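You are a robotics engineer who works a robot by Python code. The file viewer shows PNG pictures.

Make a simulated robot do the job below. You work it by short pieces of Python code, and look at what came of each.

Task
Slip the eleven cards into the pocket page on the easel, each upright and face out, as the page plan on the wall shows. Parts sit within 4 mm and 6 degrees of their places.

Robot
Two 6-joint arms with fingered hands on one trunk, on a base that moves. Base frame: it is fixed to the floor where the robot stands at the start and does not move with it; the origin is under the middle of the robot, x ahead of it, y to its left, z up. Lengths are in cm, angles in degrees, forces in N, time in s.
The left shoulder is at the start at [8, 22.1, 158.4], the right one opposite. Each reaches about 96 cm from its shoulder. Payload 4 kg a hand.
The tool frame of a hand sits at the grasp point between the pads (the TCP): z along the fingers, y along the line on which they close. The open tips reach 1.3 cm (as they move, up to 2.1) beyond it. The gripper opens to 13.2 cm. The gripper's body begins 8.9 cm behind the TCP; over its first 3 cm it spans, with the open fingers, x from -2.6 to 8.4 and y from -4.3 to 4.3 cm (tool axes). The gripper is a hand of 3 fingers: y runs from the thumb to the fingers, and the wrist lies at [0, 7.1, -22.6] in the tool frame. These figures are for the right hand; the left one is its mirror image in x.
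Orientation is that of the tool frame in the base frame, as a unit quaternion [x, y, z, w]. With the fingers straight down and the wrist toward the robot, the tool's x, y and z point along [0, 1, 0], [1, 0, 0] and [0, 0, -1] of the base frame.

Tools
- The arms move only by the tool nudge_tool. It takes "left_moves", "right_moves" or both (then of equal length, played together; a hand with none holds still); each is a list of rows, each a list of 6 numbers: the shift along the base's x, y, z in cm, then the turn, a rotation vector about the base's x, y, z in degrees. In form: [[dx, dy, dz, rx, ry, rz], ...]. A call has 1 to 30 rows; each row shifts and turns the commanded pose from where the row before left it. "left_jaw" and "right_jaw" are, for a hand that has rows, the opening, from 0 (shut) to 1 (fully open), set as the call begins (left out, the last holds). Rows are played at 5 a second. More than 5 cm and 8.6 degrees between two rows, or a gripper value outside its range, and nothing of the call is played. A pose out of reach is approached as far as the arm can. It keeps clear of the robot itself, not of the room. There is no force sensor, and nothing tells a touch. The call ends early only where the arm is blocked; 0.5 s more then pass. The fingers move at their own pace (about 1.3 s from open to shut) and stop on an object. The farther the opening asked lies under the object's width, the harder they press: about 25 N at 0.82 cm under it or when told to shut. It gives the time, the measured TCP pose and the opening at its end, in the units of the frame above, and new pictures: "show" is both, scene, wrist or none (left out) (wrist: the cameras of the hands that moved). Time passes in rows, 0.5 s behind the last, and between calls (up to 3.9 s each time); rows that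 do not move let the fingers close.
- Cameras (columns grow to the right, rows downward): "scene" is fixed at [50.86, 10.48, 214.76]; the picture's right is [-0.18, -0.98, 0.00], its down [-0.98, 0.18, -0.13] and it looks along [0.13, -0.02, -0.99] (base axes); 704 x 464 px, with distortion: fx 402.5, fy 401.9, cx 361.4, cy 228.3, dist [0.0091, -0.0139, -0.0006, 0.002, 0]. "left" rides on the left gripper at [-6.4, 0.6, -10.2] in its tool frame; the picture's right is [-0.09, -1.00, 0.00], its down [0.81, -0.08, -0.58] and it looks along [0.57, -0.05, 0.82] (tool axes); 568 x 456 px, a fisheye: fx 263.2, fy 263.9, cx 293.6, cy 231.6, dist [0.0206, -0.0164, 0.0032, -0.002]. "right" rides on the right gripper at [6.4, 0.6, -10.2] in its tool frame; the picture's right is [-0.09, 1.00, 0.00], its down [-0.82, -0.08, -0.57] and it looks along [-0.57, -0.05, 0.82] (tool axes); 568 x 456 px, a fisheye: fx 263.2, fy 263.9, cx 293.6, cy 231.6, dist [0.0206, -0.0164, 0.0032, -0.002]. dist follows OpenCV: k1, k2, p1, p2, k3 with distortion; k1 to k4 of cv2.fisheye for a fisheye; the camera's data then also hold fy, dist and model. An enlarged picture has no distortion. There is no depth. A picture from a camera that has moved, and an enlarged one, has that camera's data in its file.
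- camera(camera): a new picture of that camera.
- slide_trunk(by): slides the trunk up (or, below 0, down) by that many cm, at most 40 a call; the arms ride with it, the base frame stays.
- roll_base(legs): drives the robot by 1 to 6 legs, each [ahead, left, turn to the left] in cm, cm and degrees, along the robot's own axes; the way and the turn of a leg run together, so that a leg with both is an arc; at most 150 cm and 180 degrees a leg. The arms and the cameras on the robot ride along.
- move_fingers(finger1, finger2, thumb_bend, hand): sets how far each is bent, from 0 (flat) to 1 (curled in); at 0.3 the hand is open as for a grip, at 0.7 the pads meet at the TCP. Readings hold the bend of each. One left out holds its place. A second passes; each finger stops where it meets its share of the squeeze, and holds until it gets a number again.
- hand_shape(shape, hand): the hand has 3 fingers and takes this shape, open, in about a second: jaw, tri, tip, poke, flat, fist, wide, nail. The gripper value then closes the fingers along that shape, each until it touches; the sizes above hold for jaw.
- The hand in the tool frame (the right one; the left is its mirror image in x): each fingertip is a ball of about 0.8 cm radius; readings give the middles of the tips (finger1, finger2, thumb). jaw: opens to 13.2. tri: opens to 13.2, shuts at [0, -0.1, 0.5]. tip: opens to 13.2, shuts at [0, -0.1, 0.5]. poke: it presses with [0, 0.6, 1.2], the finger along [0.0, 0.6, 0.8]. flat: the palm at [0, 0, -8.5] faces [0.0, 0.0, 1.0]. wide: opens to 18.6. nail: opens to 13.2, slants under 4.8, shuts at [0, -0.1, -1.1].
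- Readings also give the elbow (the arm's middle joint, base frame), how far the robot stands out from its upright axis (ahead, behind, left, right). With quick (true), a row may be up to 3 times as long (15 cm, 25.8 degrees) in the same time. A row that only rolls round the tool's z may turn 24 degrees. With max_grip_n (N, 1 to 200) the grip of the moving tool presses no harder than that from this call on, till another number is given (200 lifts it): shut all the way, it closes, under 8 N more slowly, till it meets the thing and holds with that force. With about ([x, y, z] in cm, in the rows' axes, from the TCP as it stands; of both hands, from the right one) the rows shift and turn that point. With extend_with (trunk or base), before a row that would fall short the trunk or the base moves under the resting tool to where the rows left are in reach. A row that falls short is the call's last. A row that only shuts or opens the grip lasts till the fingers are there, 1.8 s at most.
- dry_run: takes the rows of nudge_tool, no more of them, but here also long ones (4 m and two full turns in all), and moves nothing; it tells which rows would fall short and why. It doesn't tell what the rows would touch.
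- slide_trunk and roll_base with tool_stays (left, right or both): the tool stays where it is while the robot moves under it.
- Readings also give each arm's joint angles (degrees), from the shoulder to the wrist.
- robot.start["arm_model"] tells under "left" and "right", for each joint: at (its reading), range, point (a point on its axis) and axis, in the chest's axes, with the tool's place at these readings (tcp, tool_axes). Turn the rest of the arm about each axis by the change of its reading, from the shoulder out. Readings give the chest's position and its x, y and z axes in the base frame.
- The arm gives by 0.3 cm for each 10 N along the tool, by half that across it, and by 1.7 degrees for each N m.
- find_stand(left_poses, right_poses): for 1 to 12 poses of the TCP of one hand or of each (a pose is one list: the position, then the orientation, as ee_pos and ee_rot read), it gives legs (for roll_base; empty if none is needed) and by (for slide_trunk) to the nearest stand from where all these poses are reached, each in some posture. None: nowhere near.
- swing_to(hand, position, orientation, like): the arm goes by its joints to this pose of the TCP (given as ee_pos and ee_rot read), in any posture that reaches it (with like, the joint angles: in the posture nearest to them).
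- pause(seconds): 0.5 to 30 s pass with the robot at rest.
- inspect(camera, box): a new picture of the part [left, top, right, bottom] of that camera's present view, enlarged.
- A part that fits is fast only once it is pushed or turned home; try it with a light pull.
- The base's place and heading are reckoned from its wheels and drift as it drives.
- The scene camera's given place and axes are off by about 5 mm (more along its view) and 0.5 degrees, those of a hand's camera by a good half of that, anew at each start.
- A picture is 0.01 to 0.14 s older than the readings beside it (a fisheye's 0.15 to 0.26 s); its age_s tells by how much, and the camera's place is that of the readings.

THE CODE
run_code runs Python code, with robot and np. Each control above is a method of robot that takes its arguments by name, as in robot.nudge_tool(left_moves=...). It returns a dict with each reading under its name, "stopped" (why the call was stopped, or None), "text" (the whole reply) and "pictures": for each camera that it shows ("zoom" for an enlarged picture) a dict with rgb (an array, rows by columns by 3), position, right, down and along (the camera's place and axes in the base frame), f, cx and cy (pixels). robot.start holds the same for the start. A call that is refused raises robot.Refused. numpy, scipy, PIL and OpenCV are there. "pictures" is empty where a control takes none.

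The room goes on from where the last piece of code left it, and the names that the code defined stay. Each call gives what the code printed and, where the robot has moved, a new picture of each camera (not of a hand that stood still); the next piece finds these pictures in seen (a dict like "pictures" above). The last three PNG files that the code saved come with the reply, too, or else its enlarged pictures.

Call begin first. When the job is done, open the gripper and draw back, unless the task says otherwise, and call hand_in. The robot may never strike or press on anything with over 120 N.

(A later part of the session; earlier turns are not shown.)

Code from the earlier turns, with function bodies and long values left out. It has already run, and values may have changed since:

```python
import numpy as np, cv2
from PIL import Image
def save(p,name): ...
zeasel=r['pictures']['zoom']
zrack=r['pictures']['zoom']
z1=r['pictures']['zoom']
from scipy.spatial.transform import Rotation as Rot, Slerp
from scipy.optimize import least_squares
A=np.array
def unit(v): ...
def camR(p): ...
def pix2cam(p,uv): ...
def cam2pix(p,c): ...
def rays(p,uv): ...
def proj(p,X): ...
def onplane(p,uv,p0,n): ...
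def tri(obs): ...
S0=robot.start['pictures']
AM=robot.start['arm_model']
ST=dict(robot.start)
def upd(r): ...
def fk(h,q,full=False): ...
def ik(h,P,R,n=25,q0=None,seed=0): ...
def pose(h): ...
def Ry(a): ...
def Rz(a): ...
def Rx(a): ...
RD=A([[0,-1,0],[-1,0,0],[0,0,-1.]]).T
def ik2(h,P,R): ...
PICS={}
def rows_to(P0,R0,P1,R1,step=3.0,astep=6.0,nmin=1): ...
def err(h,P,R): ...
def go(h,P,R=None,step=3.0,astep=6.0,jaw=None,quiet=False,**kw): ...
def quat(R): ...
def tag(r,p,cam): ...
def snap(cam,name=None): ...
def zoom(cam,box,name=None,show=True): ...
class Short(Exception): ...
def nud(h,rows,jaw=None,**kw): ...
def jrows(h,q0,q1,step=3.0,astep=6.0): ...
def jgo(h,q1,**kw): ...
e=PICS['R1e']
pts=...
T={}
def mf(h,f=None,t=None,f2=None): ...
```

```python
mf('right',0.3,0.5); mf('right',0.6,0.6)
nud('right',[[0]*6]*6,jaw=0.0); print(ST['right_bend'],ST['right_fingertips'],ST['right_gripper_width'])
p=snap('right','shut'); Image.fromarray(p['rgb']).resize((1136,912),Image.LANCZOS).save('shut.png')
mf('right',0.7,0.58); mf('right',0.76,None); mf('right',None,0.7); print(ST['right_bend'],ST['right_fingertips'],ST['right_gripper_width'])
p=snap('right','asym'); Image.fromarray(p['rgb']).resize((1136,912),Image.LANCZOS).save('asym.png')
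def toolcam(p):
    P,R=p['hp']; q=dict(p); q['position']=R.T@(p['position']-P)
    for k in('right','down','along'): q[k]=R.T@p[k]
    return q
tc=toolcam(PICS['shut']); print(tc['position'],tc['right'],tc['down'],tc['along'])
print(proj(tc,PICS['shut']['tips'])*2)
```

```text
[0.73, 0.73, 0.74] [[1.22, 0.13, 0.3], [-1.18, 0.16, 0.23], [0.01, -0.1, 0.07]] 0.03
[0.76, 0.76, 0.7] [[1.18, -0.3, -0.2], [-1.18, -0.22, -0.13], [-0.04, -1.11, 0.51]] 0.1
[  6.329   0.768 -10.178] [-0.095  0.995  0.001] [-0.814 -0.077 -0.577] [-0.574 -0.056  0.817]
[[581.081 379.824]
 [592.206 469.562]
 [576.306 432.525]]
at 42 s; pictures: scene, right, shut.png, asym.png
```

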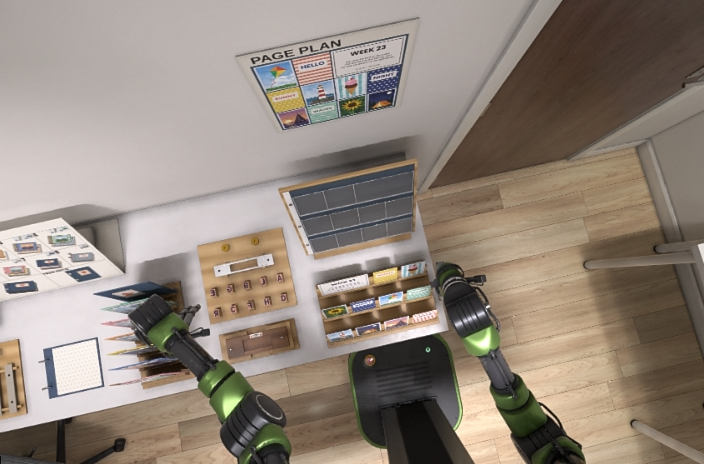

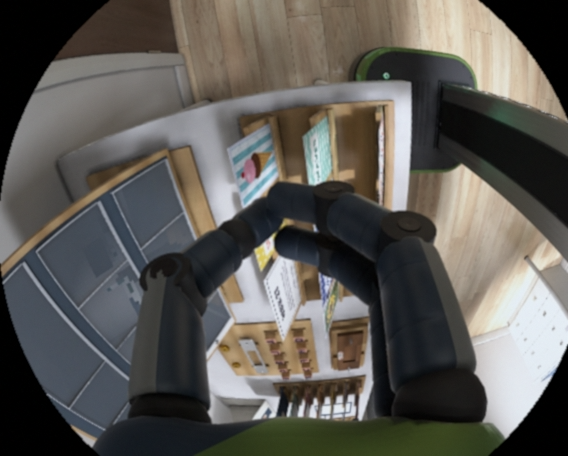

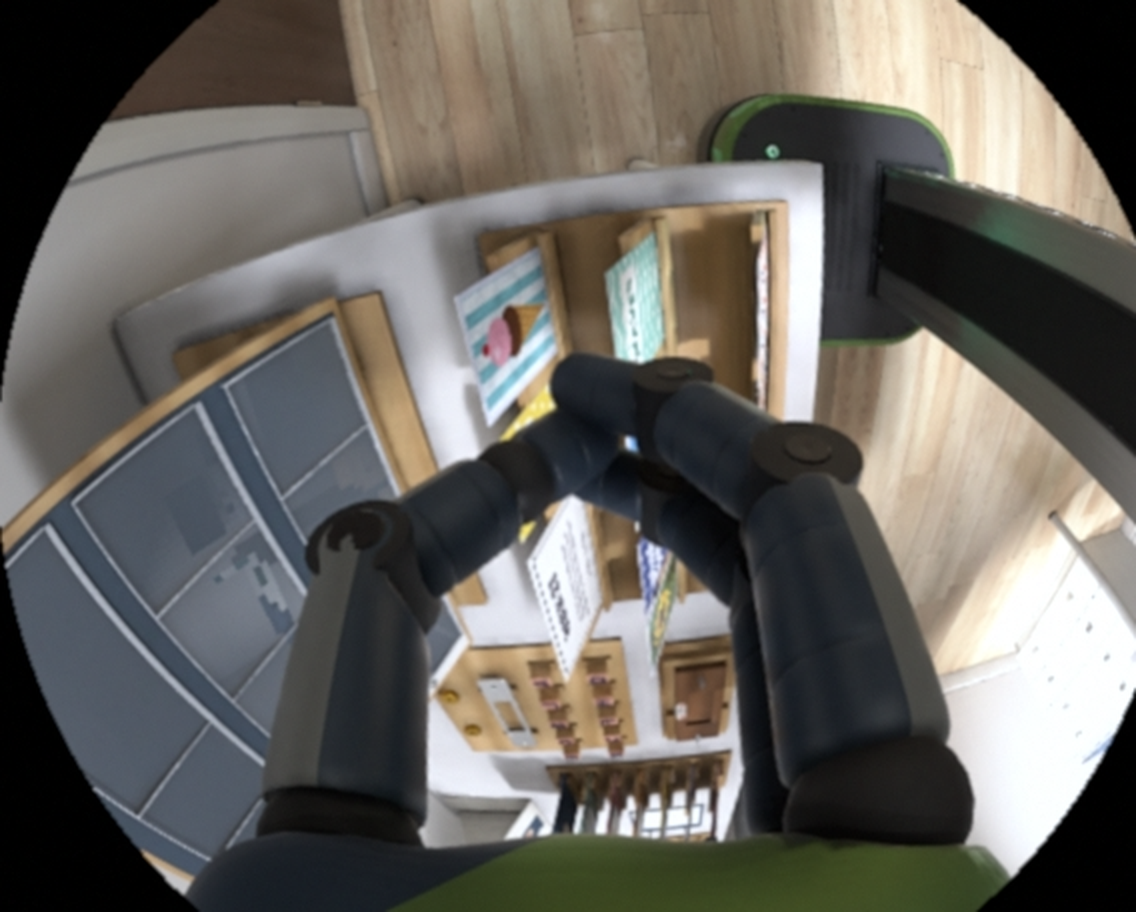

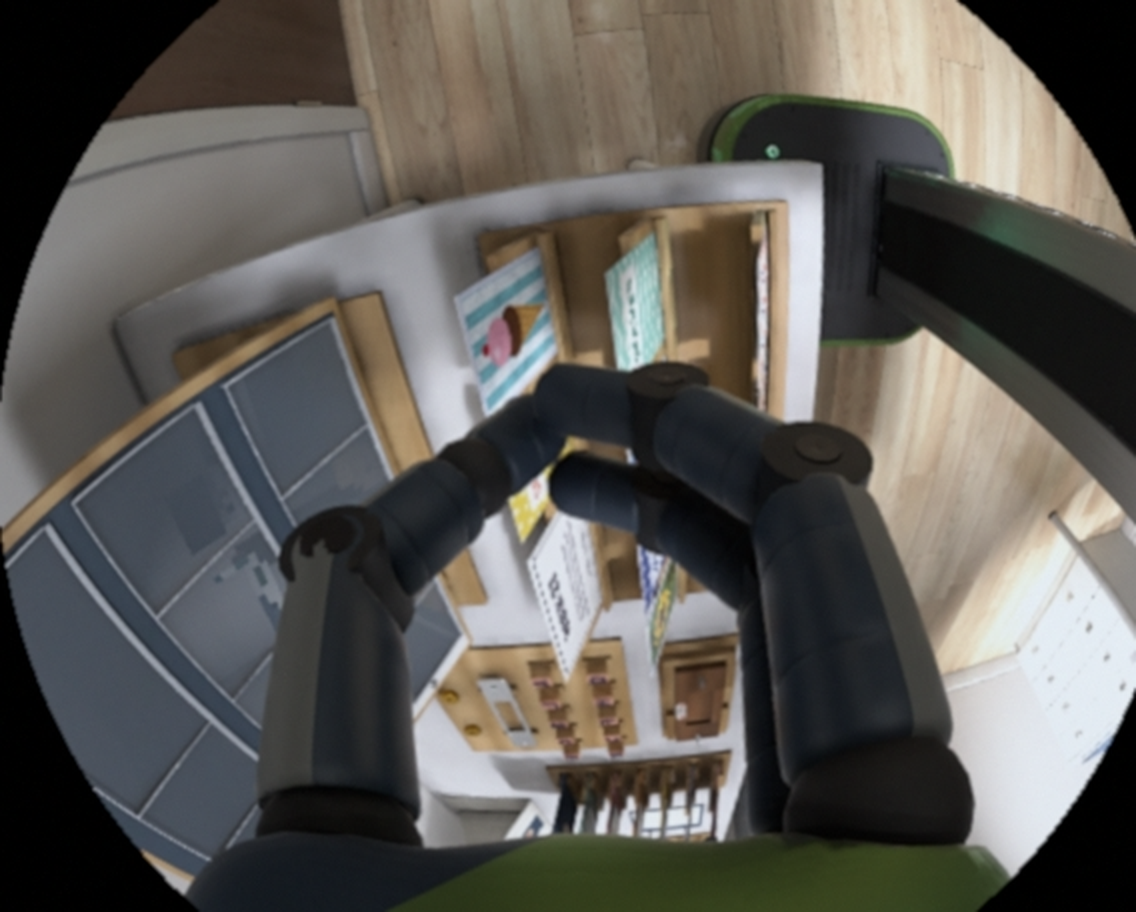

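```python
tc=toolcam(PICS['asym'])
print('thumb disc',onplane(tc,A([[332,537]])/2,[0.95,0,0],[1,0,0]))
print('thumb outer',onplane(tc,A([[280,555],[300,520],[370,500],[440,450],[520,398],[268,700],[260,790]])/2,[0.0,0,0],[1,0,0]))
print('thumb outer x=.9',onplane(tc,A([[280,555],[300,520],[268,700],[260,790]])/2,[0.9,0,0],[1,0,0]))
print('finger discs',onplane(tc,A([[668,378],[818,452],[872,460],[950,720]])/2,[2.1,0,0],[1,0,0]))
r2=PICS['R2r']; r1=PICS['R1r']
for k,o in {'ice TR':[(zrack,[551,48]),(r2,[104,165]),(r1,[94,462]),(z1,[468,454])],
 'ice TL':[(zrack,[444,70]),(r1,[143,508]),(z1,[371,217])],
 'waves TR':[(zrack,[577,153]),(r2,[250,145]),(r1,[183,383]),(z1,[333,477])],
 'waves TL':[(zrack,[468,177]),(r2,[265,277]),(r1,[223,451]),(z1,[192,261])],
 'waves BR':[(r2,[298,101]),(r1,[177,281])],
 'ice BR':[(r2,[183,117]),(r1,[97,368])],
 'kite TR':[(zrack,[453,183]),(r2,[268,297])],'kite TL':[(zrack,[346,206]),(r2,[277,390])],
 'week TR':[(zrack,[300,106]),(r2,[177,420])],'week TL':[(zrack,[79,154]),(r2,[212,541])],
 'sunny TL':[(zrack,[322,99]),(r2,[172,402])],'sunfl TL':[(zrack,[95,263]),(r2,[297,533])]}.items(): print(k,*tri(o))
```

```text
thumb disc [[ 0.95  -4.149 -4.127]]
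thumb outer [[ 0.    -6.115 -3.564]
 [ 0.    -6.117 -2.47 ]
 [-0.    -4.527 -1.911]
 [ 0.    -3.308 -0.169]
 [ 0.    -1.626  2.05 ]
 [ 0.    -4.818 -6.877]
 [ 0.    -4.378 -8.39 ]]
thumb outer x=.9 [[ 0.9   -5.135 -4.504]
 [ 0.9   -5.136 -3.566]
 [ 0.9   -4.022 -7.347]
 [ 0.9   -3.645 -8.645]]
finger discs [[ 2.1    1.817 -1.705]
 [ 2.1    3.675 -4.319]
 [ 2.1    4.426 -4.616]
 [ 2.1    3.636 -8.569]]
ice TR [53.4   -9.571 91.242] [0.301 0.179 0.071 0.193]
ice TL [53.104 -2.113 91.199] [0.178 0.207 0.287]
waves TR [45.942 -9.917 91.34 ] [0.263 0.221 0.15  0.163]
waves TL [45.647 -2.359 91.338] [0.089 0.125 0.199 0.134]
waves BR [42.26  -9.392 80.389] [0.074 0.074]
ice BR [50.141 -9.296 81.294] [0.016 0.016]
kite TR [45.528 -1.264 92.017] [0.014 0.014]
kite TL [45.3    6.259 91.762] [0.013 0.013]
week TR [52.482  8.16  91.984] [0.099 0.099]
week TL [51.935 23.79  91.61 ] [0.145 0.145]
sunny TL [52.639  6.581 91.807] [0.148 0.148]
sunfl TL [44.394 23.954 91.222] [0.161 0.161]
at 42 s; pictures: none, as the robot has not moved
```

```python
for k,p in PICS.items():
    t=toolcam(p); print(k,t['position'],t['right'],t['along'],p['hp'][0],p['position'])
for h in('left','right'):
    p=dict(S0[h]); p['hp']=(A(robot.start[h+'_ee_pos']),Rot.from_quat(robot.start[h+'_ee_rot']).as_matrix()); t=toolcam(p); print(h,t['position'],t['right'],t['along'])
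mf('right',0.6,0.6)
for i in range(4):
    upd(robot.pause(seconds=0.5)); p=snap('right'); print(ST['right_ee_pos'],ST['right_ee_rot'],p['position'],p['along'],ST['robot x, y, heading'],ST['chest position'])
```

```text
R1 [  6.384   0.564 -10.166] [-0.094  0.996 -0.001] [-0.573 -0.053  0.818] [ 53.18 -20.11 108.29] [ 47.95 -28.46 115.17]
R1e [  6.384   0.564 -10.166] [-0.094  0.996 -0.001] [-0.573 -0.053  0.818] [ 53.18 -20.11 108.29] [ 47.95 -28.46 115.17]
R1m [  6.384   0.564 -10.166] [-0.094  0.996 -0.001] [-0.573 -0.053  0.818] [ 53.18 -20.11 108.29] [ 47.95 -28.46 115.17]
R1r [  6.384   0.564 -10.166] [-0.094  0.996 -0.001] [-0.573 -0.053  0.818] [ 53.18 -20.11 108.29] [ 47.95 -28.46 115.17]
R2 [  6.333   0.773 -10.17 ] [-0.095  0.996  0.001] [-0.574 -0.055  0.817] [ 47.06  -9.9  105.97] [ 46.33 -16.19 116.17]
R2r [  6.329   0.768 -10.178] [-0.095  0.996  0.001] [-0.574 -0.056  0.817] [ 47.04  -9.89 105.95] [ 46.33 -16.19 116.15]
shut [  6.329   0.768 -10.178] [-0.095  0.995  0.001] [-0.574 -0.056  0.817] [ 47.05  -9.9  105.96] [ 46.34 -16.2  116.16]
asym [  6.329   0.778 -10.178] [-0.095  0.995  0.002] [-0.574 -0.056  0.817] [ 47.05  -9.9  105.96] [ 46.33 -16.2  116.16]
left [ -6.619   0.64  -10.191] [-0.094 -0.996  0.001] [ 0.574 -0.054  0.817]
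right [  6.411   0.561 -10.09 ] [-0.091  0.996 -0.   ] [-0.571 -0.052  0.82 ]
[47.05, -9.9, 105.96] [-0.707, 0.707, 0.001, -0.003] [ 46.34 -16.2  116.16] [ 0.051  0.572 -0.819] [-0.26, 0.02, 0.2] [0.45, 0.18, 158.44]
[47.05, -9.9, 105.96] [-0.707, 0.707, 0.001, -0.003] [ 46.34 -16.2  116.16] [ 0.051  0.572 -0.819] [-0.26, 0.02, 0.2] [0.45, 0.18, 158.44]
[47.05, -9.9, 105.96] [-0.707, 0.707, 0.001, -0.003] [ 46.34 -16.2  116.16] [ 0.051  0.572 -0.819] [-0.26, 0.02, 0.2] [0.45, 0.18, 158.44]
[47.05, -9.9, 105.96] [-0.707, 0.707, 0.001, -0.003] [ 46.34 -16.2  116.16] [ 0.051  0.572 -0.819] [-0.26, 0.02, 0.2] [0.45, 0.18, 158.44]
at 45 s; pictures: scene, right
```

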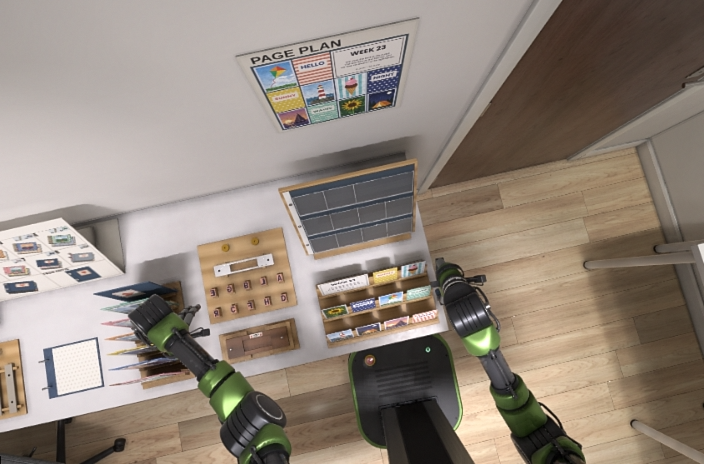

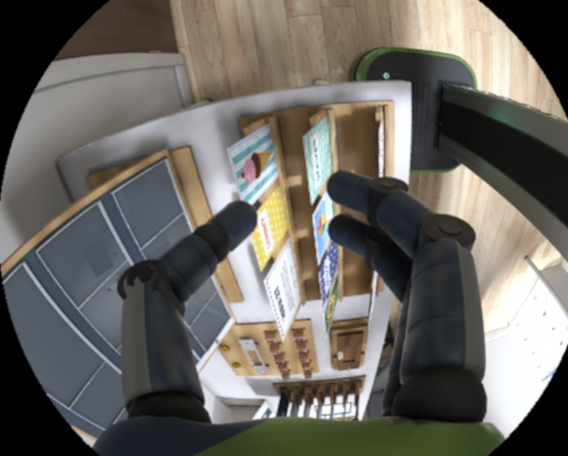

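```python
rg=A(AM['right']['range'])
def ik1(h,P,R,q0):
    idx=[0,1,3,4,5,6]
    def f(x):
        q=np.zeros(7);q[idx]=x; p,r=fk(h,q)
        return np.r_[p-P,30*Rot.from_matrix(r@R.T).as_rotvec()]
    s=least_squares(f,A(q0,float)[idx],max_nfev=60); q=np.zeros(7); q[idx]=s.x
    return q,s.cost<1e-3
Q0=[-20,15,0,70,-10,-60,-150]
tg={'pickFR':([38,-6.4,90.8],17),'pickFL':([37,20,90.8],17),'pickML':([44.5,20,90.8],17),'pickBR':([53,-5.8,90.8],17),'pickBW':([52,16,90.8],17),
 'r3c4':([67.5,-4,103.5],2),'r3c1':([66.5,20,103.5],2),'r2c4':([72,-4,113],2),'r2c1':([71,20,113],2),'r1c1':([77,20.2,124],10),'r1w':([78,0.3,124],10)}
for sh in([0,0,-10],[0,5,-10],[0,7,-12],[3,6,-12]):
  for sl in(0,10,20):
    out=[]
    for k,(P,t) in tg.items():
        q,ok=ik1('right',A(P)-sh,Rz(2.3)@Ry(t)@Rx(sl)@RD,Q0)
        out.append(f"{k}:"+(f"{q[3]:.0f}/{q[5]:.0f}/{q[6]:.0f}" if ok else 'X'))
    print(sh,sl,' '.join(out))
print('leg foot',onplane(PICS['R1r'],[[42,85]],[0,0,0],[0,0,1]))
print('base',onplane(S0['scene'],[[353,355],[440,335],[455,380],[352,400]],[0,0,28],[0,0,1]))
```

```text
[0, 0, -10] 0 pickFR:109/-82/-155 pickFL:76/-82/-126 pickML:63/-76/-131 pickBR:83/-76/-162 pickBW:54/-70/-138 r3c4:78/-73/-164 r3c1:36/-61/-137 r2c4:74/-80/-167 r2c1:25/-62/-141 r1c1:X r1w:35/-79/-164
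[0, 0, -10] 10 pickFR:111/-77/-156 pickFL:83/-77/-124 pickML:70/-72/-130 pickBR:85/-74/-162 pickBW:62/-67/-138 r3c4:81/-71/-164 r3c1:48/-60/-139 r2c4:77/-79/-165 r2c1:42/-64/-143 r1c1:X r1w:43/-80/-163
[0, 0, -10] 20 pickFR:111/-73/-158 pickFL:88/-70/-122 pickML:76/-66/-128 pickBR:86/-71/-163 pickBW:67/-63/-138 r3c4:81/-69/-164 r3c1:56/-57/-140 r2c4:78/-77/-163 r2c1:51/-63/-143 r1c1:X r1w:48/-79/-160
[0, 5, -10] 0 pickFR:112/-80/-163 pickFL:85/-84/-131 pickML:73/-78/-136 pickBR:87/-77/-168 pickBW:65/-73/-144 r3c4:82/-74/-169 r3c1:52/-67/-144 r2c4:78/-81/-171 r2c1:47/-71/-148 r1c1:X r1w:45/-83/-169
[0, 5, -10] 10 pickFR:113/-77/-165 pickFL:91/-78/-128 pickML:79/-74/-134 pickBR:88/-75/-168 pickBW:71/-70/-143 r3c4:83/-72/-169 r3c1:60/-64/-145 r2c4:79/-80/-169 r2c1:55/-70/-148 r1c1:X r1w:49/-83/-166
[0, 5, -10] 20 pickFR:112/-75/-168 pickFL:95/-71/-126 pickML:84/-68/-133 pickBR:87/-73/-169 pickBW:74/-65/-143 r3c4:83/-70/-169 r3c1:65/-61/-145 r2c4:80/-78/-167 r2c1:61/-68/-148 r1c1:X r1w:52/-82/-163
[0, 7, -12] 0 pickFR:116/-83/-167 pickFL:91/-87/-133 pickML:80/-82/-139 pickBR:91/-80/-171 pickBW:72/-78/-146 r3c4:85/-77/-171 r3c1:60/-71/-148 r2c4:80/-84/-173 r2c1:53/-75/-151 r1c1:X r1w:47/-86/-170
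[0, 7, -12] 10 pickFR:116/-81/-168 pickFL:97/-81/-131 pickML:86/-78/-137 pickBR:91/-79/-171 pickBW:77/-74/-145 r3c4:86/-76/-171 r3c1:66/-68/-147 r2c4:81/-83/-171 r2c1:61/-74/-151 r1c1:X r1w:51/-86/-167
[0, 7, -12] 20 pickFR:116/-79/-170 pickFL:100/-74/-129 pickML:89/-72/-135 pickBR:91/-77/-171 pickBW:80/-70/-145 r3c4:86/-74/-170 r3c1:71/-65/-147 r2c4:81/-81/-168 r2c1:66/-72/-149 r1c1:26/-69/-151 r1w:53/-85/-164
[3, 6, -12] 0 pickFR:119/-83/-163 pickFL:93/-89/-130 pickML:83/-84/-136 pickBR:96/-81/-169 pickBW:76/-80/-144 r3c4:92/-80/-170 r3c1:66/-74/-146 r2c4:88/-88/-172 r2c1:62/-80/-151 r1c1:X r1w:59/-93/-170
[3, 6, -12] 10 pickFR:120/-80/-165 pickFL:99/-83/-127 pickML:89/-79/-134 pickBR:97/-80/-169 pickBW:82/-76/-143 r3c4:93/-78/-169 r3c1:73/-72/-146 r2c4:89/-87/-169 r2c1:68/-78/-149 r1c1:33/-77/-151 r1w:62/-92/-166
[3, 6, -12] 20 pickFR:119/-78/-168 pickFL:103/-75/-125 pickML:93/-73/-132 pickBR:96/-78/-169 pickBW:85/-71/-142 r3c4:93/-76/-168 r3c1:77/-68/-145 r2c4:89/-85/-167 r2c1:73/-75/-147 r1c1:45/-78/-149 r1w:65/-91/-162
leg foot [[ 35.914 -10.      0.   ]]
base [[ 19.139  20.126  28.   ]
 [ 20.773 -20.085  28.   ]
 [  0.451 -22.617  28.   ]
 [  0.206  24.001  28.   ]]
at 45 s; pictures: none, as the robot has not moved
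```

```python
CAMT={'left':(A([-6.4,0.6,-10.2]),unit([0.573,-0.053,0.818])),'right':(A([6.4,0.6,-10.2]),unit([-0.573,-0.053,0.818]))}
def viewik(h,C,T_,shift=(0,0,0),seeds=None,verbose=True):
    rg=A(AM[h]['range']); idx=[0,1,3,4,5,6]; a=unit(A(T_,float)-C); out=[]
    cp,ca=CAMT[h]
    R0=Rot.align_vectors([a],[ca])[0].as_matrix()
    for roll in range(0,360,20):
        R=Rot.from_rotvec(a*np.radians(roll)).as_matrix()@R0; P=A(C,float)-R@cp
        for q,okk in ik2(h,P-A(shift),R):
            if okk=='ok':
                m=np.minimum(A(q)-rg[:,0],rg[:,1]-A(q))[idx].min(); out.append((m,q,P,R))
                if verbose: print(roll,m,q,'P',P,'z',R[:,2],'y',R[:,1])
    return out
o=viewik('left',[42,44,112],[70,8,101],shift=(2,4,-12))
```

```text
120 9.0 [35, 7, 0, 119, 29, -106, -133] P [ 48.818  34.616 108.71 ] z [ 0.138 -0.768 -0.626] y [-0.598 -0.568  0.566]
120 9.0 [35, 7, 0, 119, -151, 106, 47] P [ 48.818  34.616 108.71 ] z [ 0.138 -0.768 -0.626] y [-0.598 -0.568  0.566]
140 20.0 [34, 0, 0, 127, 28, -92, -145] P [ 48.951  34.75  108.613] z [ 0.262 -0.642 -0.72 ] y [-0.757 -0.599  0.259]
140 12.0 [34, 0, 0, 127, -152, 92, 35] P [ 48.951  34.75  108.613] z [ 0.262 -0.642 -0.72 ] y [-0.757 -0.599  0.259]
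160 11.0 [35, -8, 0, 132, 32, -75, -161] P [ 49.113  34.885 108.583] z [ 0.413 -0.515 -0.751] y [-0.83  -0.553 -0.077]
160 15.0 [35, -8, 0, 132, -148, 75, 19] P [ 49.113  34.885 108.583] z [ 0.413 -0.515 -0.751] y [-0.83  -0.553 -0.077]
180 14.0 [36, -16, 0, 133, -136, 57, -3] P [ 49.283  35.004 108.625] z [ 0.573 -0.402 -0.714] y [-0.806 -0.435 -0.402]
200 16.0 [38, -22, 0, 131, 68, -47, 143] P [ 49.442  35.094 108.733] z [ 0.723 -0.316 -0.614] y [-0.689 -0.26  -0.677]
200 16.0 [38, -22, 0, 131, -112, 47, -37] P [ 49.442  35.094 108.733] z [ 0.723 -0.316 -0.614] y [-0.689 -0.26  -0.677]
220 22.0 [41, -24, 0, 125, 97, -50, 104] P [ 49.57   35.144 108.895] z [ 0.845 -0.267 -0.463] y [-0.492 -0.048 -0.869]
220 22.0 [41, -24, 0, 125, -83, 50, -76] P [ 49.57   35.144 108.895] z [ 0.845 -0.267 -0.463] y [-0.492 -0.048 -0.869]
240 31.0 [43, -22, 0, 116, 114, -64, 76] P [ 49.651  35.148 109.091] z [ 0.924 -0.262 -0.28 ] y [-0.24   0.174 -0.955]
240 31.0 [43, -22, 0, 116, -66, 64, -104] P [ 49.651  35.148 109.091] z [ 0.924 -0.262 -0.28 ] y [-0.24   0.174 -0.955]
260 33.0 [45, -18, 0, 106, 123, -82, 57] P [ 49.677  35.105 109.297] z [ 0.95  -0.301 -0.086] y [ 0.037  0.38  -0.924]
260 33.0 [45, -18, 0, 106, -57, 82, -123] P [ 49.677  35.105 109.297] z [ 0.95  -0.301 -0.086] y [ 0.037  0.38  -0.924]
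280 16.0 [45, -11, 0, 96, 125, -99, 40] P [ 49.643  35.02  109.489] z [ 0.92  -0.379  0.096] y [ 0.306  0.546 -0.78 ]
280 16.0 [45, -11, 0, 96, -55, 99, -140] P [ 49.643  35.02  109.489] z [ 0.92  -0.379  0.096] y [ 0.306  0.546 -0.78 ]
300 0.0 [45, -4, 0, 86, 122, -115, 24] P [ 49.555  34.904 109.643] z [ 0.839 -0.488  0.243] y [ 0.534  0.65  -0.541]
300 0.0 [45, -4, 0, 86, -58, 115, -156] P [ 49.555  34.904 109.643] z [ 0.839 -0.488  0.243] y [ 0.534  0.65  -0.541]
at 45 s; pictures: none, as the robot has not moved
```

```python
q=A(ST['left_joint angles'])
qa=A([41,38,0,62,-27,-105,-45.]); qb=A([41,15,0,115,-10,-95,-60.]); qc=A([40,0,0,127,28,-92,-145.])
for a,b in((q,qa),(qa,qb),(qb,qc)):
    rows,ps=jrows('left',a,b); print(len(rows)); print(A([np.r_[p[0],(p[0]+p[1]@A([0,7.5,0.5]))[2],(p[0]+p[1]@A([0,-7.5,0.5]))[2]] for p in ps[::2]+[ps[-1]]]))
```

```text
7
[[ 44.004  59.205  98.784  98.295  98.274]
 [ 47.076  61.969 101.717 101.914 100.527]
 [ 50.     64.589 105.05  105.912 103.216]
 [ 52.741  67.037 108.767 110.263 106.336]
 [ 54.033  68.187 110.764 112.561 108.053]]
9
[[ 54.033  68.187 110.764 112.561 108.053]
 [ 55.41   66.843 113.083 115.814 109.501]
 [ 56.171  64.967 116.127 119.648 111.837]
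 [ 56.253  62.529 119.808 123.936 115.007]
 [ 55.613  59.51  124.021 128.545 118.934]
 [ 55.012  57.78  126.292 130.925 121.151]]
17
[[ 55.012  57.78  126.292 130.925 121.151]
 [ 54.927  54.273 125.131 129.523 120.197]
 [ 54.44   50.841 124.144 128.301 119.416]
 [ 53.596  47.565 123.309 127.221 118.801]
 [ 52.454  44.513 122.6   126.239 118.344]
 [ 51.085  41.735 121.993 125.312 118.035]
 [ 49.568  39.263 121.463 124.401 117.866]
 [ 47.987  37.112 120.994 123.477 117.828]
 [ 46.421  35.274 120.574 122.524 117.917]
 [ 45.668  34.468 120.382 122.035 118.008]]
at 45 s; pictures: none, as the robot has not moved
```

```python
qa=A([33,38,0,62,-27,-105,-45.])
rows,ps=jrows('left',q,qa); print(A([p[0] for p in ps[::2]]))
jgo('left',qa); jgo('left',qb); jgo('left',qc)
go('right',[47,-8,118],RD,jaw=0.2)
r=upd(robot.roll_base(legs=[[2,4,0]])); print(ST['robot x, y, heading'],r['stopped'])
r=upd(robot.slide_trunk(by=-12)); print(r['text'])
```

```text
[[ 44.004  59.205  98.784]
 [ 48.636  60.379 101.718]
 [ 53.255  61.107 105.053]
 [ 57.789  61.374 108.773]]
left at [ 59.96  61.45 110.49] q [33.0, 37.6, 0.0, 63.0, -27.2, -105.6, -45.2]
left at [ 55.29  57.97 126.03] q [40.9, 15.0, 0.0, 115.0, -10.0, -94.8, -60.0]
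left at [ 45.97  34.57 120.13] q [39.9, -0.3, 0.0, 127.1, 27.9, -91.6, -145.1]
right at [ 46.92  -8.09 117.93] err [-0.08 -0.09 -0.07] [0.405 0.081 0.   ] q [-23.6, 3.6, 0.0, 127.3, -14.7, -93.0, -162.1] w 2.59
[1.9, 4.08, -0.1] None
clock: 59.9
left_ee_pos: [47.73, 38.57, 108.19]
left_ee_rot: [0.873, -0.314, 0.275, 0.252]
left_gripper_width: 13.2
left_shape: jaw
left_bend: [0.3, 0.3, 0.3]
left_fingertips: [[-1.22, 7.38, 0.53], [1.24, 7.43, 0.47], [0.05, -7.53, 0.41]]
left_joint angles: [40.0, -0.1, 0.0, 127.3, 28.0, -91.9, -145.0]
left_elbow: [12.96, 28.23, 108.87]
right_ee_pos: [48.87, -4.14, 106.16]
right_ee_rot: [-0.707, 0.707, 0.003, 0.002]
right_gripper_width: 2.59
right_shape: jaw
right_bend: [0.62, 0.62, 0.62]
right_fingertips: [[1.22, 2.11, 0.54], [-1.21, 2.12, 0.53], [-0.05, -2.18, 0.43]]
right_joint angles: [-23.6, 3.5, 0.0, 127.5, -14.6, -93.1, -162.1]
right_elbow: [15.97, -15.73, 109.09]
trunk travel left (down, up): [-71.6, 12.4]
robot x, y, heading: [1.91, 4.08, -0.1]
stands out: [53.3, 29.0, 49.0, 31.4]
chest position: [2.24, 4.07, 146.36]
chest axes: [[1.0, -0.0003, -0.0018], [0.0003, 1.0, -0.0008], [0.0018, 0.0008, 1.0]]
at 60 s; pictures: scene, right, left
```

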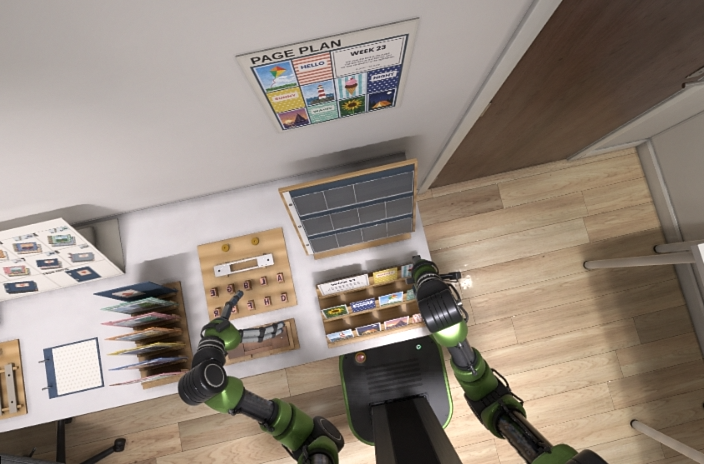

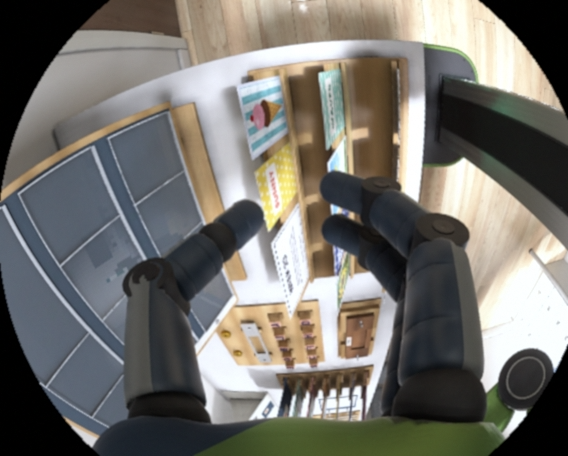

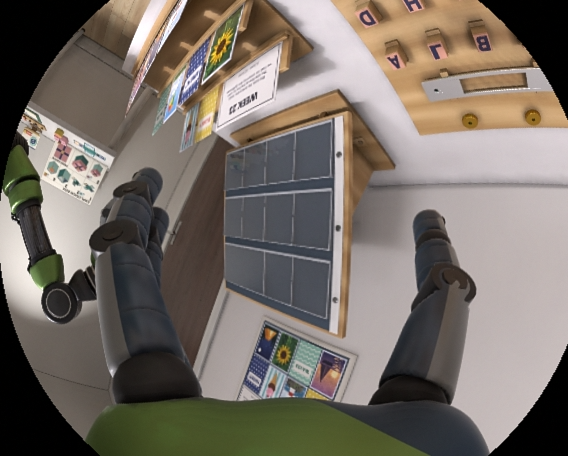

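```python
RE=Rz(2.3)@RD
snap('right','C0'); zoom('right',[0,90,250,440],'C0p',show=False); zoom('right',[225,45,425,325],'C0r',show=False)
go('right',[63.5,-4,103],RE,jaw=0.12)
upd(robot.pause(seconds=0.5))
p=snap('right','C1')
def zat(cam,p,X,half,name,show=True):
    c=proj(p,X)[0]; H,W=p['rgb'].shape[:2]
    l=np.clip(c[0]-half,0,W-2*half); t=np.clip(c[1]-half,0,H-2*half)
    return zoom(cam,[l,t,l+2*half,t+2*half],name,show)
zat('right',p,[67.2,-6,94.5],55,'C1m')
pl=snap('left','L1')
zoom('left',[200,105,370,345],'L1p')
zat('left',pl,[66,20,94],45,'L1m')
```

```text
right at [ 63.47  -3.85 103.  ] err [-0.03  0.15  0.  ] [-0.076 -0.245 -0.031] q [-16.8, 19.9, 0.0, 99.0, -9.6, -79.8, -167.1] w 1.4
at 62 s; pictures: scene, right, C1m.png, L1p.png, L1m.png
```

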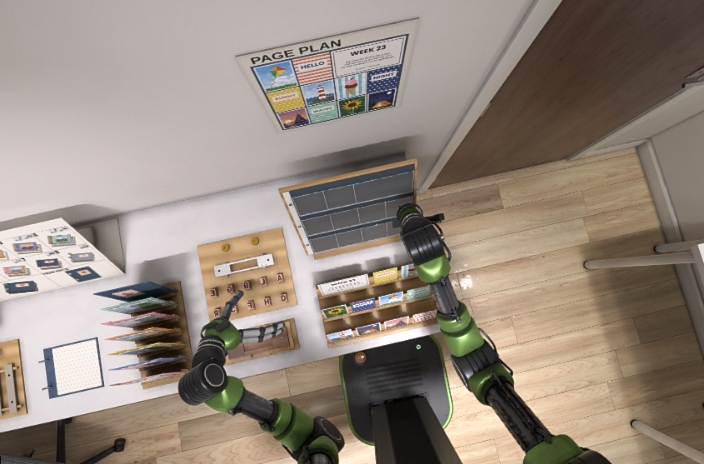

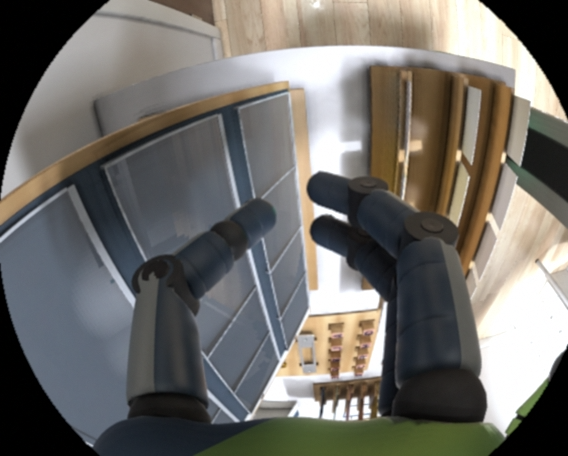

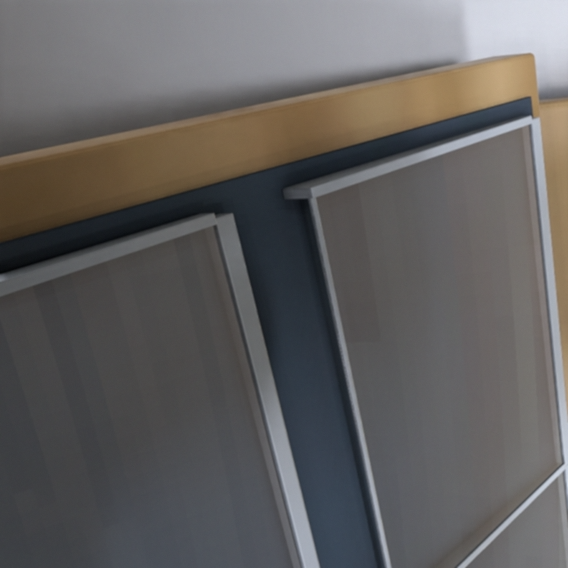

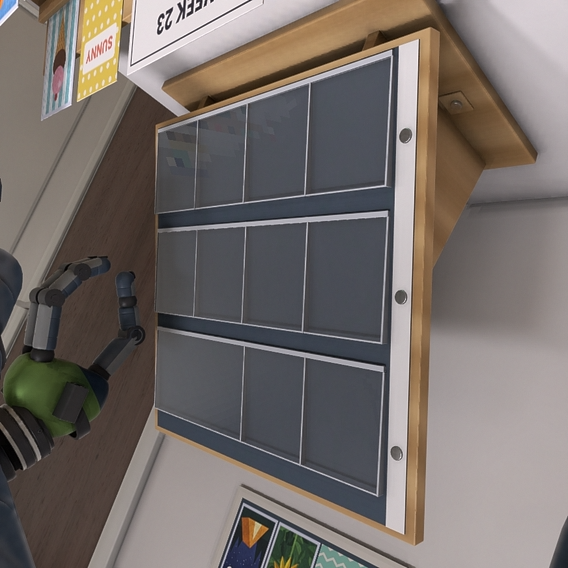

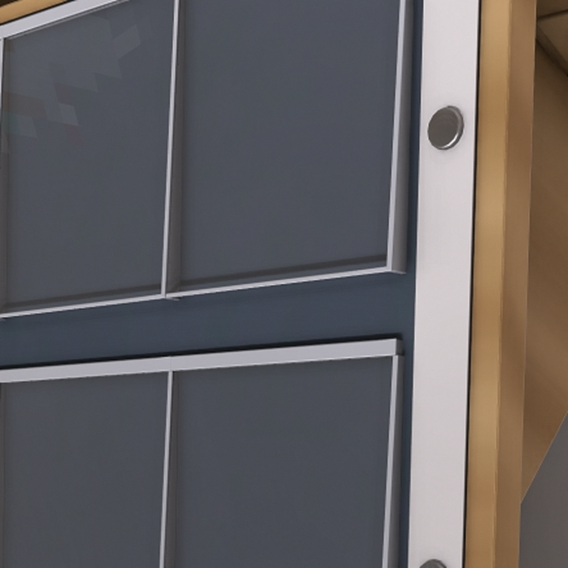

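```python
PG=dict(o=A([65.8,23.8,93.6]),R=None,pu=8.0,pv=10.75,h=8.5,w=0.3,g=0.5)
u_=Rz(2.3)@A([0,-1,0.]); v_=Rz(2.3)@A([np.sin(np.radians(25.3)),0,np.cos(np.radians(25.3))]); PG['R']=np.stack([u_,v_,np.cross(u_,v_)],1)
def pw(X): return np.atleast_2d(A(X,float))@PG['R'].T+PG['o']
def wp(X): return (np.atleast_2d(A(X,float))-PG['o'])@PG['R']
def boxof(cam,p,X,margin=8,maxs=330,mins=60):
    c=proj(p,X); H,W=p['rgb'].shape[:2]
    lo=np.maximum(c.min(0)-margin,0); hi=np.minimum(c.max(0)+margin,[W,H]); m=(lo+hi)/2; s=np.clip(hi-lo,mins,maxs)
    lo=np.clip(m-s/2,0,A([W,H])-s); return [*lo,*(lo+s)]
PAGEC=[[0,-9,0],[32,-9,0],[0,22,0],[32,22,0],[16,22,0],[16,-9,0]]
RACKC=[[36,-11,82],[54,-11,92],[36,25,82],[54,25,92],[38,-11,92],[38,25,92]]
def calview(name):
    upd(robot.pause(seconds=0.5)); p=snap('right',name)
    zoom('right',boxof('right',p,pw(PAGEC),maxs=280),name+'p',show=False)
    zoom('right',boxof('right',p,RACKC,maxs=240),name+'r',show=False)
zoom('right',boxof('right',p,pw(PAGEC),maxs=280),'C1p',show=False)
views=[([64,8,112],RE),([68,0,121],RE),([60,14,110],Rz(15)@Ry(-20)@RD),([56,-4,108],Rz(-25)@Ry(-25)@RD),([55,4,112],Rz(-10)@Ry(-35)@Rx(-15)@RD),([46,6,104],Ry(15)@RD),([44,-6,103],Rz(-10)@Ry(15)@Rx(15)@RD)]
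for P,R in views:
    q,ok=ik1('right',A(P,float),R,Q0); print(P,ok,np.round(q))
```

```text
[64, 8, 112] True [ -29.   34.    0.   93.  -17.  -90. -159.]
[68, 0, 121] True [ -19.   42.    0.   95.  -11.  -98. -168.]
[60, 14, 110] True [ -38.   19.    0.  106.  -21.  -69. -160.]
[56, -4, 108] True [ -33.    6.    0.  118.  -51.  -81. -134.]
[55, 4, 112] True [ -48.   11.    0.  111.  -67.  -81. -140.]
[46, 6, 104] True [ -34.   14.    0.  112.  -14. -104. -152.]
[44, -6, 103] True [ -12.   -2.    0.  128.    1.  -98. -151.]
at 62 s; pictures: 081_zoom.png
```

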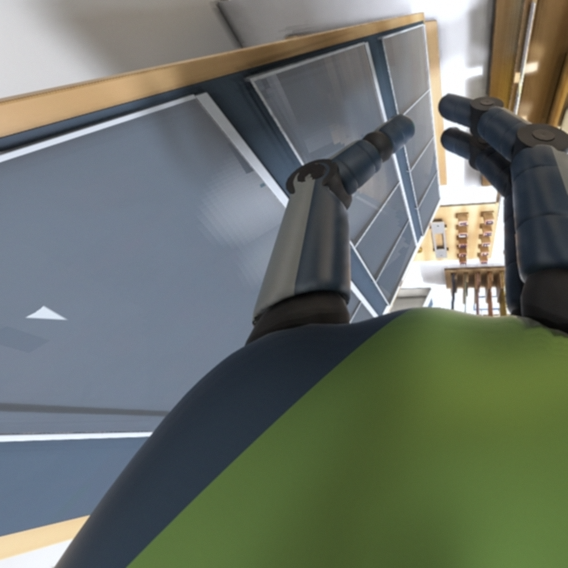

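```python
go('right',[61,-2,108],RE,quiet=True)
for i,(P,R) in enumerate(views):
    go('right',P,R); calview(f'V{i}')
def mosaic(ims,name,cols=3,size=380):
    ims=[cv2.resize(im,(size,int(size*im.shape[0]/im.shape[1])),interpolation=cv2.INTER_AREA) for im in ims]
    H=max(i.shape[0] for i in ims); rows=-(-len(ims)//cols); M=np.zeros((rows*H,cols*size,3),np.uint8)
    for k,im in enumerate(ims): M[(k//cols)*H:(k//cols)*H+im.shape[0],(k%cols)*size:(k%cols+1)*size]=im
    Image.fromarray(M).save(name)
mosaic([PICS[f'V{i}p']['rgb'] for i in range(6)],'m.png')
```

```text
right at [ 63.97   8.03 112.04] err [-0.03  0.03  0.04] [ 0.327 -0.156 -0.031] q [-28.9, 33.0, 0.0, 94.3, -16.7, -90.1, -158.9] w 1.4
right at [ 67.95  -0.05 120.84] err [-0.05 -0.05 -0.16] [-0.241 -0.086  0.455] q [-19.3, 41.8, 0.0, 95.9, -10.9, -98.6, -169.0] w 1.4
right at [ 59.92  13.91 109.92] err [-0.08 -0.09 -0.08] [-0.139  0.103 -0.249] q [-38.3, 18.8, 0.0, 106.8, -21.7, -69.3, -159.8] w 1.4
right at [ 55.96  -3.85 108.17] err [-0.04  0.15  0.17] [ 0.186 -0.198  0.223] q [-33.6, 5.3, 0.0, 119.3, -51.2, -81.0, -134.5] w 1.4
right at [ 55.05   3.91 112.04] err [ 0.05 -0.09  0.04] [-0.104  0.236 -0.081] q [-47.8, 11.1, 0.0, 112.1, -67.0, -81.4, -140.2] w 1.4
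right at [ 46.     6.   103.87] err [ 0.    0.   -0.13] [-0.091 -0.459 -0.07 ] q [-34.9, 13.1, 0.0, 112.6, -14.9, -104.0, -151.4] w 1.4
right at [ 44.05  -6.11 103.08] err [ 0.05 -0.11  0.08] [0.506 0.053 0.208] q [-11.1, -2.0, 0.0, 128.3, 2.3, -98.0, -151.0] w 1.4
at 80 s; pictures: scene, right, m.png
```

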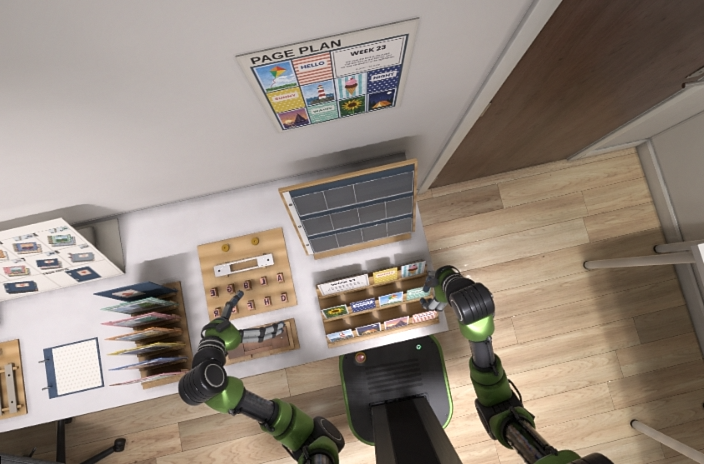

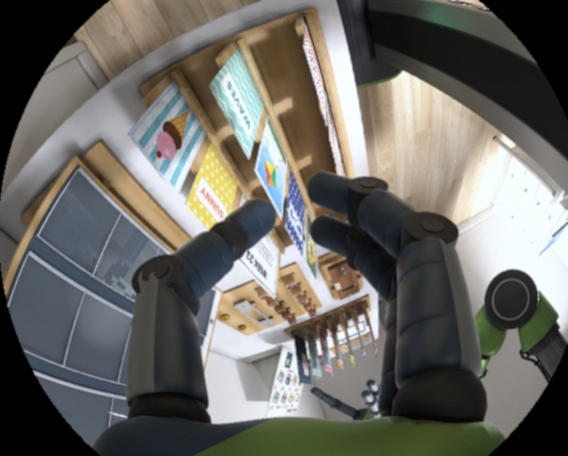

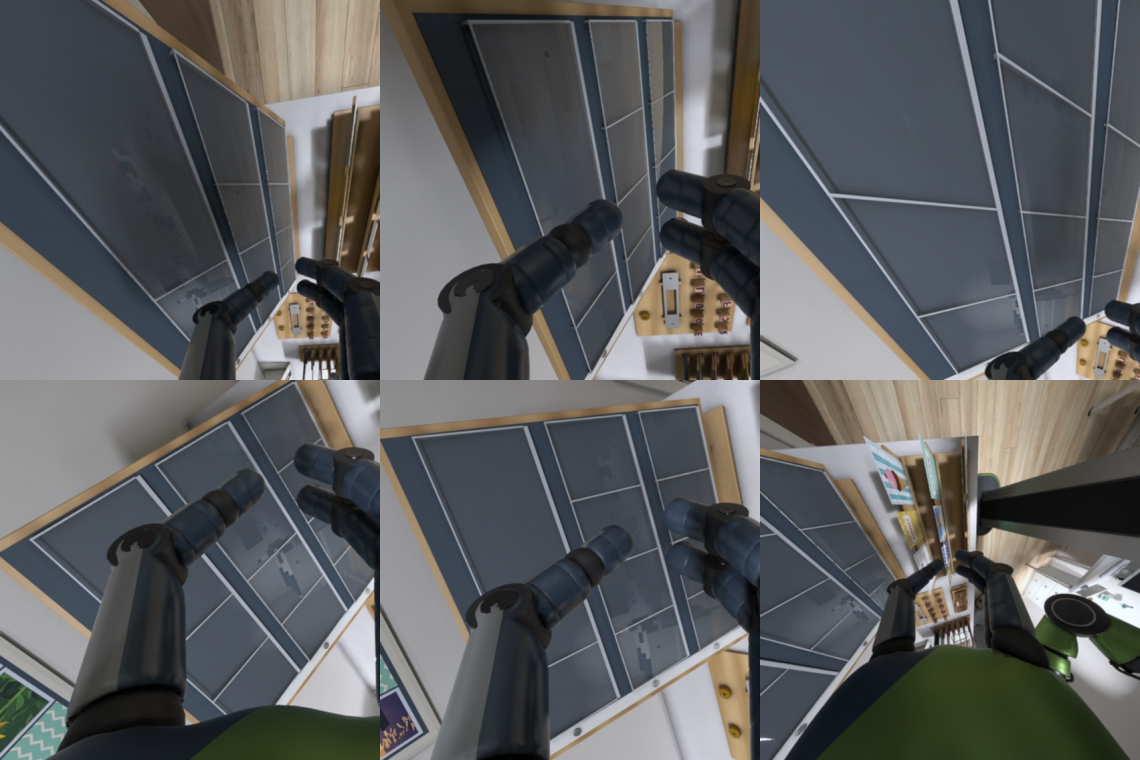

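```python
from scipy.ndimage import map_coordinates, gaussian_filter
MOUNT={'left':np.zeros(6),'right':np.zeros(6),'scene':np.zeros(6)}
def adj(p,d):
    q=dict(p); R=camR(p); U,_,Vt=np.linalg.svd(R); R=U@Vt
    q['position']=p['position']+R@d[:3]; R2=R@Rot.from_rotvec(np.radians(d[3:])).as_matrix()
    q['right'],q['down'],q['along']=R2.T; return q
def cal(p): return adj(p,MOUNT[p['cam']])
def page_lines(G=None):
    G=G or PG; L=[]
    for j in range(3):
        v=j*G['pv']
        for i in range(4):
            L.append(('rim',j,i,A([i*G['pu']+.5,v,0]),A([(i+1)*G['pu']-.5,v,0])))
            L.append(('seam',j,i,A([i*G['pu']+.5,v-G['h'],-G['w']]),A([(i+1)*G['pu']-.5,v-G['h'],-G['w']])))
        for i in range(5):
            if j==2 and i==3: continue
            a=A([i*G['pu'],v,0]); b=A([i*G['pu'],v-G['h'],-G['w']])
            L.append(('div' if 0<i<4 else 'end',j,i,a+(b-a)*.07,a+(b-a)*.9))
    return L
def segdist(c,D,a,b):
    ts=np.linspace(0,1,12); P=a+(b-a)*ts[:,None]-c; t=np.maximum(D@P.T,0)
    return np.sqrt(np.maximum((P**2).sum(1)[None]-t**2,0)).min(1)
def handmask(p,uv):
    if p['cam']=='scene': return np.zeros(len(uv),bool)
    s=1 if p['cam']=='right' else -1
    cd=pix2cam(p,uv); rr=unit([-0.094*s,0.996*s,0]); al=unit([-0.573*s,-0.053,0.818]); dn=np.cross(al,rr)
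    D=cd@np.stack([rr,dn,al]); c=A([6.4*s,0.6,-10.2]); m=(np.arctan2(cd[:,1],cd[:,2])>0.62)|(cd[:,2]<0.47)
    for t in p['tips']:
        t=A(t); sg=1 if abs(t[0])>0.5 else -1
        k=A([t[0],sg*max(3.9,3.6+0.33*abs(t[1])),-4.0]); b=A([t[0],sg*3.0,-9.])
        m|=(segdist(c,D,t,k)<1.35)|(segdist(c,D,k,b)<1.6)
    return m
def gray(p):
    if 'g' not in p: p['g']=gaussian_filter(p['rgb'].astype(float).min(2),0.6)
    return p['g']
def ridge(p,pc,a,b,n,win,wid):
    ts=np.linspace(0,1,n); X=a+(b-a)*ts[:,None]; g=gray(p); H,W=g.shape
    cc=(X-pc['position'])@camR(pc)
    uv=proj(pc,X); uv2=proj(pc,X+unit(b-a)*0.05); T=uv2-uv; T/=np.linalg.norm(T,axis=1,keepdims=True); N=np.c_[-T[:,1],T[:,0]]
    d=np.linalg.norm(X-pc['position'],axis=1); pxcm=p['f']/(d if p.get('model')=='fisheye' else np.maximum(cc[:,2],1))
    ok=(cc[:,2]>1)&(uv[:,0]>6)&(uv[:,0]<W-7)&(uv[:,1]>6)&(uv[:,1]<H-7)
    if not ok.any(): return []
    ok&=~handmask(p,uv); out=[]
    for k in np.where(ok)[0]:
        w=max(win*pxcm[k],2.0); ext=max(wid*pxcm[k],2.5); s=np.arange(-w-ext,w+ext+.01,0.25)
        pts=uv[k][None,None]+s[None,:,None]*N[k]+A([-1.5,0,1.5])[:,None,None]*T[k]
        pr=map_coordinates(g,[pts[...,1],pts[...,0]],order=1,mode='nearest').mean(0)
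        inn=np.abs(s)<=w; i=np.argmax(np.where(inn,pr,-1)); e=int(ext*4)
        lo=max(pr[max(i-e,0):i+1].min(),pr[i:i+e+1].min())
        if pr[i]-lo<18: continue
        th=lo+0.6*(pr[i]-lo); l=i; r=i
        while l>0 and pr[l]>th: l-=1
        while r<len(pr)-1 and pr[r]>th: r+=1
        if l==0 or r==len(pr)-1: continue
        sl=s[l]+0.25*(th-pr[l])/(pr[l+1]-pr[l]); sr=s[r]-0.25*(th-pr[r])/(pr[r-1]-pr[r])
        out.append((ts[k],uv[k]+N[k]*(sl+sr)/2,N[k],pxcm[k]))
    return out
def detect(p,pc,win,kinds=('rim','seam','div','end'),n=7,skip=None):
    ob=[]
    for li,(kind,j,i,a,b) in enumerate(page_lines()):
        if kind not in kinds or (skip and skip(kind,j,i)): continue
        for t,uv,N,sc in ridge(p,pc,pw(a)[0],pw(b)[0],n,win,0.55 if kind=='seam' else 0.3): ob.append((li,t,*uv,*N,sc,{'rim':1,'div':1,'seam':.5,'end':.3}[kind]))
    return A(ob).reshape(-1,8)
def resid(pc,ob,G=None):
    G=G or PG; L=page_lines(G); Aa=A([l[3] for l in L]); Bb=A([l[4] for l in L]); li=ob[:,0].astype(int)
    X=(Aa[li]+(Bb[li]-Aa[li])*ob[:,1:2])@G['R'].T+G['o']
    return ((proj(pc,X)-ob[:,2:4])*ob[:,4:6]).sum(1)/ob[:,6]   # cm
def overlay(p,pc,extra=(),scale=1,lines=True):
    im=cv2.resize(p['rgb'],None,fx=scale,fy=scale,interpolation=cv2.INTER_CUBIC).copy()
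    segs=[(pw(l[3])[0],pw(l[4])[0],(255,0,0)) for l in page_lines()] if lines else []
    for a,b,c in segs+list(extra):
        X=a+(b-a)*np.linspace(0,1,12)[:,None]
        if (((X-pc['position'])@pc['along'])<1).any(): continue
        uv=(proj(pc,X)+.5)*scale-.5
        if np.abs(uv).max()>20000: continue
        cv2.polylines(im,[np.round(uv*16).astype(np.int32)],False,c,1,cv2.LINE_AA,4)
    return im
groups={'C0':['C0','C0p'],'C1':['C1','C1p','C1m'],'L1':['L1p','L1m']}
for i in range(7): groups[f'V{i}']=[f'V{i}',f'V{i}p']
VD={g:np.zeros(6) for g in groups}
def BA(win,sp=0.06,sr=0.12):
    OB={n:detect(PICS[n],adj(cal(PICS[n]),VD[g]),win) for g in groups for n in groups[g]}
    gs=list(groups); R0=PG['R'].copy(); 
    def un(x):
        G=dict(PG); G['o']=x[:3]; G['R']=Rot.from_rotvec(np.radians(x[3:6])).as_matrix()@R0; G['pu'],G['pv'],G['h'],G['w']=x[6:10]
        return G,{'right':x[10:16],'left':x[16:22]},{g:x[22+6*k:28+6*k] for k,g in enumerate(gs)}
    def f(x):
        G,M,V=un(x); r=[]
        for g in gs:
            for n in groups[g]:
                if len(OB[n]): 
                    e=resid(adj(adj(PICS[n],M[PICS[n]['cam']]),V[g]),OB[n],G)*OB[n][:,7]/0.03
                    r.append(np.sign(e)*np.sqrt(np.log1p(e**2))*0.7)
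            r.append(V[g]/A([sp]*3+[sr]*3))
        for c in M: r.append(M[c]/A([.3]*3+[.3]*3))
        return np.concatenate(r)
    x0=np.r_[PG['o'],0,0,0,PG['pu'],PG['pv'],PG['h'],PG['w'],MOUNT['right'],MOUNT['left'],np.concatenate([VD[g] for g in gs])]
    s=least_squares(f,x0,max_nfev=25); G,M,V=un(s.x); PG.update(G); MOUNT.update(M); VD.update(V)
    print('win',win,'o',PG['o'],'v',PG['R'][:,1],'u',PG['R'][:,0],[round(PG[k],3) for k in('pu','pv','h','w')],M)
    return OB
for win in(0.7,0.5,0.3,0.15): OB=BA(win)
for g in groups:
    print(g,VD[g],[(len(OB[n]),round(float(np.median(np.abs(resid(adj(cal(PICS[n]),VD[g]),OB[n])))),3)) for n in groups[g] if len(OB[n])])
mosaic([overlay(PICS[n],adj(cal(PICS[n]),VD[n[:2]])) for n in('V0p','V4p','L1p','C1m')],'m.png',cols=2,size=568)
```

```text
win 0.7 o [65.658 24.202 93.566] v [0.422 0.019 0.907] u [ 0.042 -0.999  0.001] [np.float64(8.036), np.float64(10.824), np.float64(8.931), np.float64(0.326)] {'right': array([ 0.122, -0.049,  0.022,  0.039,  0.001,  0.089]), 'left': array([ 0.091, -0.097, -0.667, -0.265,  0.248,  0.047])}
win 0.5 o [65.645 24.213 93.57 ] v [0.422 0.019 0.906] u [ 0.042 -0.999  0.001] [np.float64(8.035), np.float64(10.819), np.float64(8.927), np.float64(0.325)] {'right': array([ 0.124, -0.041,  0.032,  0.036,  0.011,  0.078]), 'left': array([ 0.094, -0.095, -0.657, -0.257,  0.246,  0.032])}
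win 0.3 o [65.646 24.214 93.57 ] v [0.422 0.019 0.906] u [ 0.042 -0.999  0.001] [np.float64(8.035), np.float64(10.818), np.float64(8.927), np.float64(0.325)] {'right': array([ 0.123, -0.041,  0.033,  0.034,  0.012,  0.079]), 'left': array([ 0.096, -0.094, -0.656, -0.256,  0.246,  0.032])}
win 0.15 o [65.645 24.213 93.57 ] v [0.422 0.019 0.906] u [ 0.042 -0.999  0.001] [np.float64(8.035), np.float64(10.818), np.float64(8.927), np.float64(0.325)] {'right': array([ 0.124, -0.041,  0.032,  0.035,  0.013,  0.077]), 'left': array([ 0.095, -0.096, -0.657, -0.258,  0.246,  0.031])}
C0 [-0.021  0.028 -0.027 -0.024 -0.03   0.037] [(113, 0.008), (107, 0.009)]
C1 [-0.012  0.002  0.008  0.069 -0.078 -0.009] [(116, 0.02), (118, 0.011), (32, 0.013)]
L1 [ 0.004 -0.004 -0.026 -0.041  0.039  0.005] [(248, 0.005), (49, 0.01)]
V0 [ 0.039 -0.01   0.005 -0.033  0.156  0.002] [(117, 0.014), (140, 0.011)]
V1 [-0.01  -0.     0.026  0.002 -0.038 -0.004] [(107, 0.033), (154, 0.007)]
V2 [-0.023  0.022 -0.099  0.019  0.021 -0.038] [(140, 0.012), (169, 0.009)]
V3 [ 0.016 -0.006  0.07   0.034 -0.02   0.02 ] [(124, 0.022), (139, 0.01)]
V4 [ 0.008  0.008  0.015  0.122  0.021 -0.074] [(137, 0.036), (152, 0.014)]
V5 [ 0.038 -0.051  0.    -0.114  0.019  0.089] [(86, 0.008), (80, 0.012)]
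V6 [-0.031  0.007  0.004 -0.07  -0.048 -0.01 ] [(62, 0.009), (61, 0.012)]
at 80 s; pictures: m.png
```

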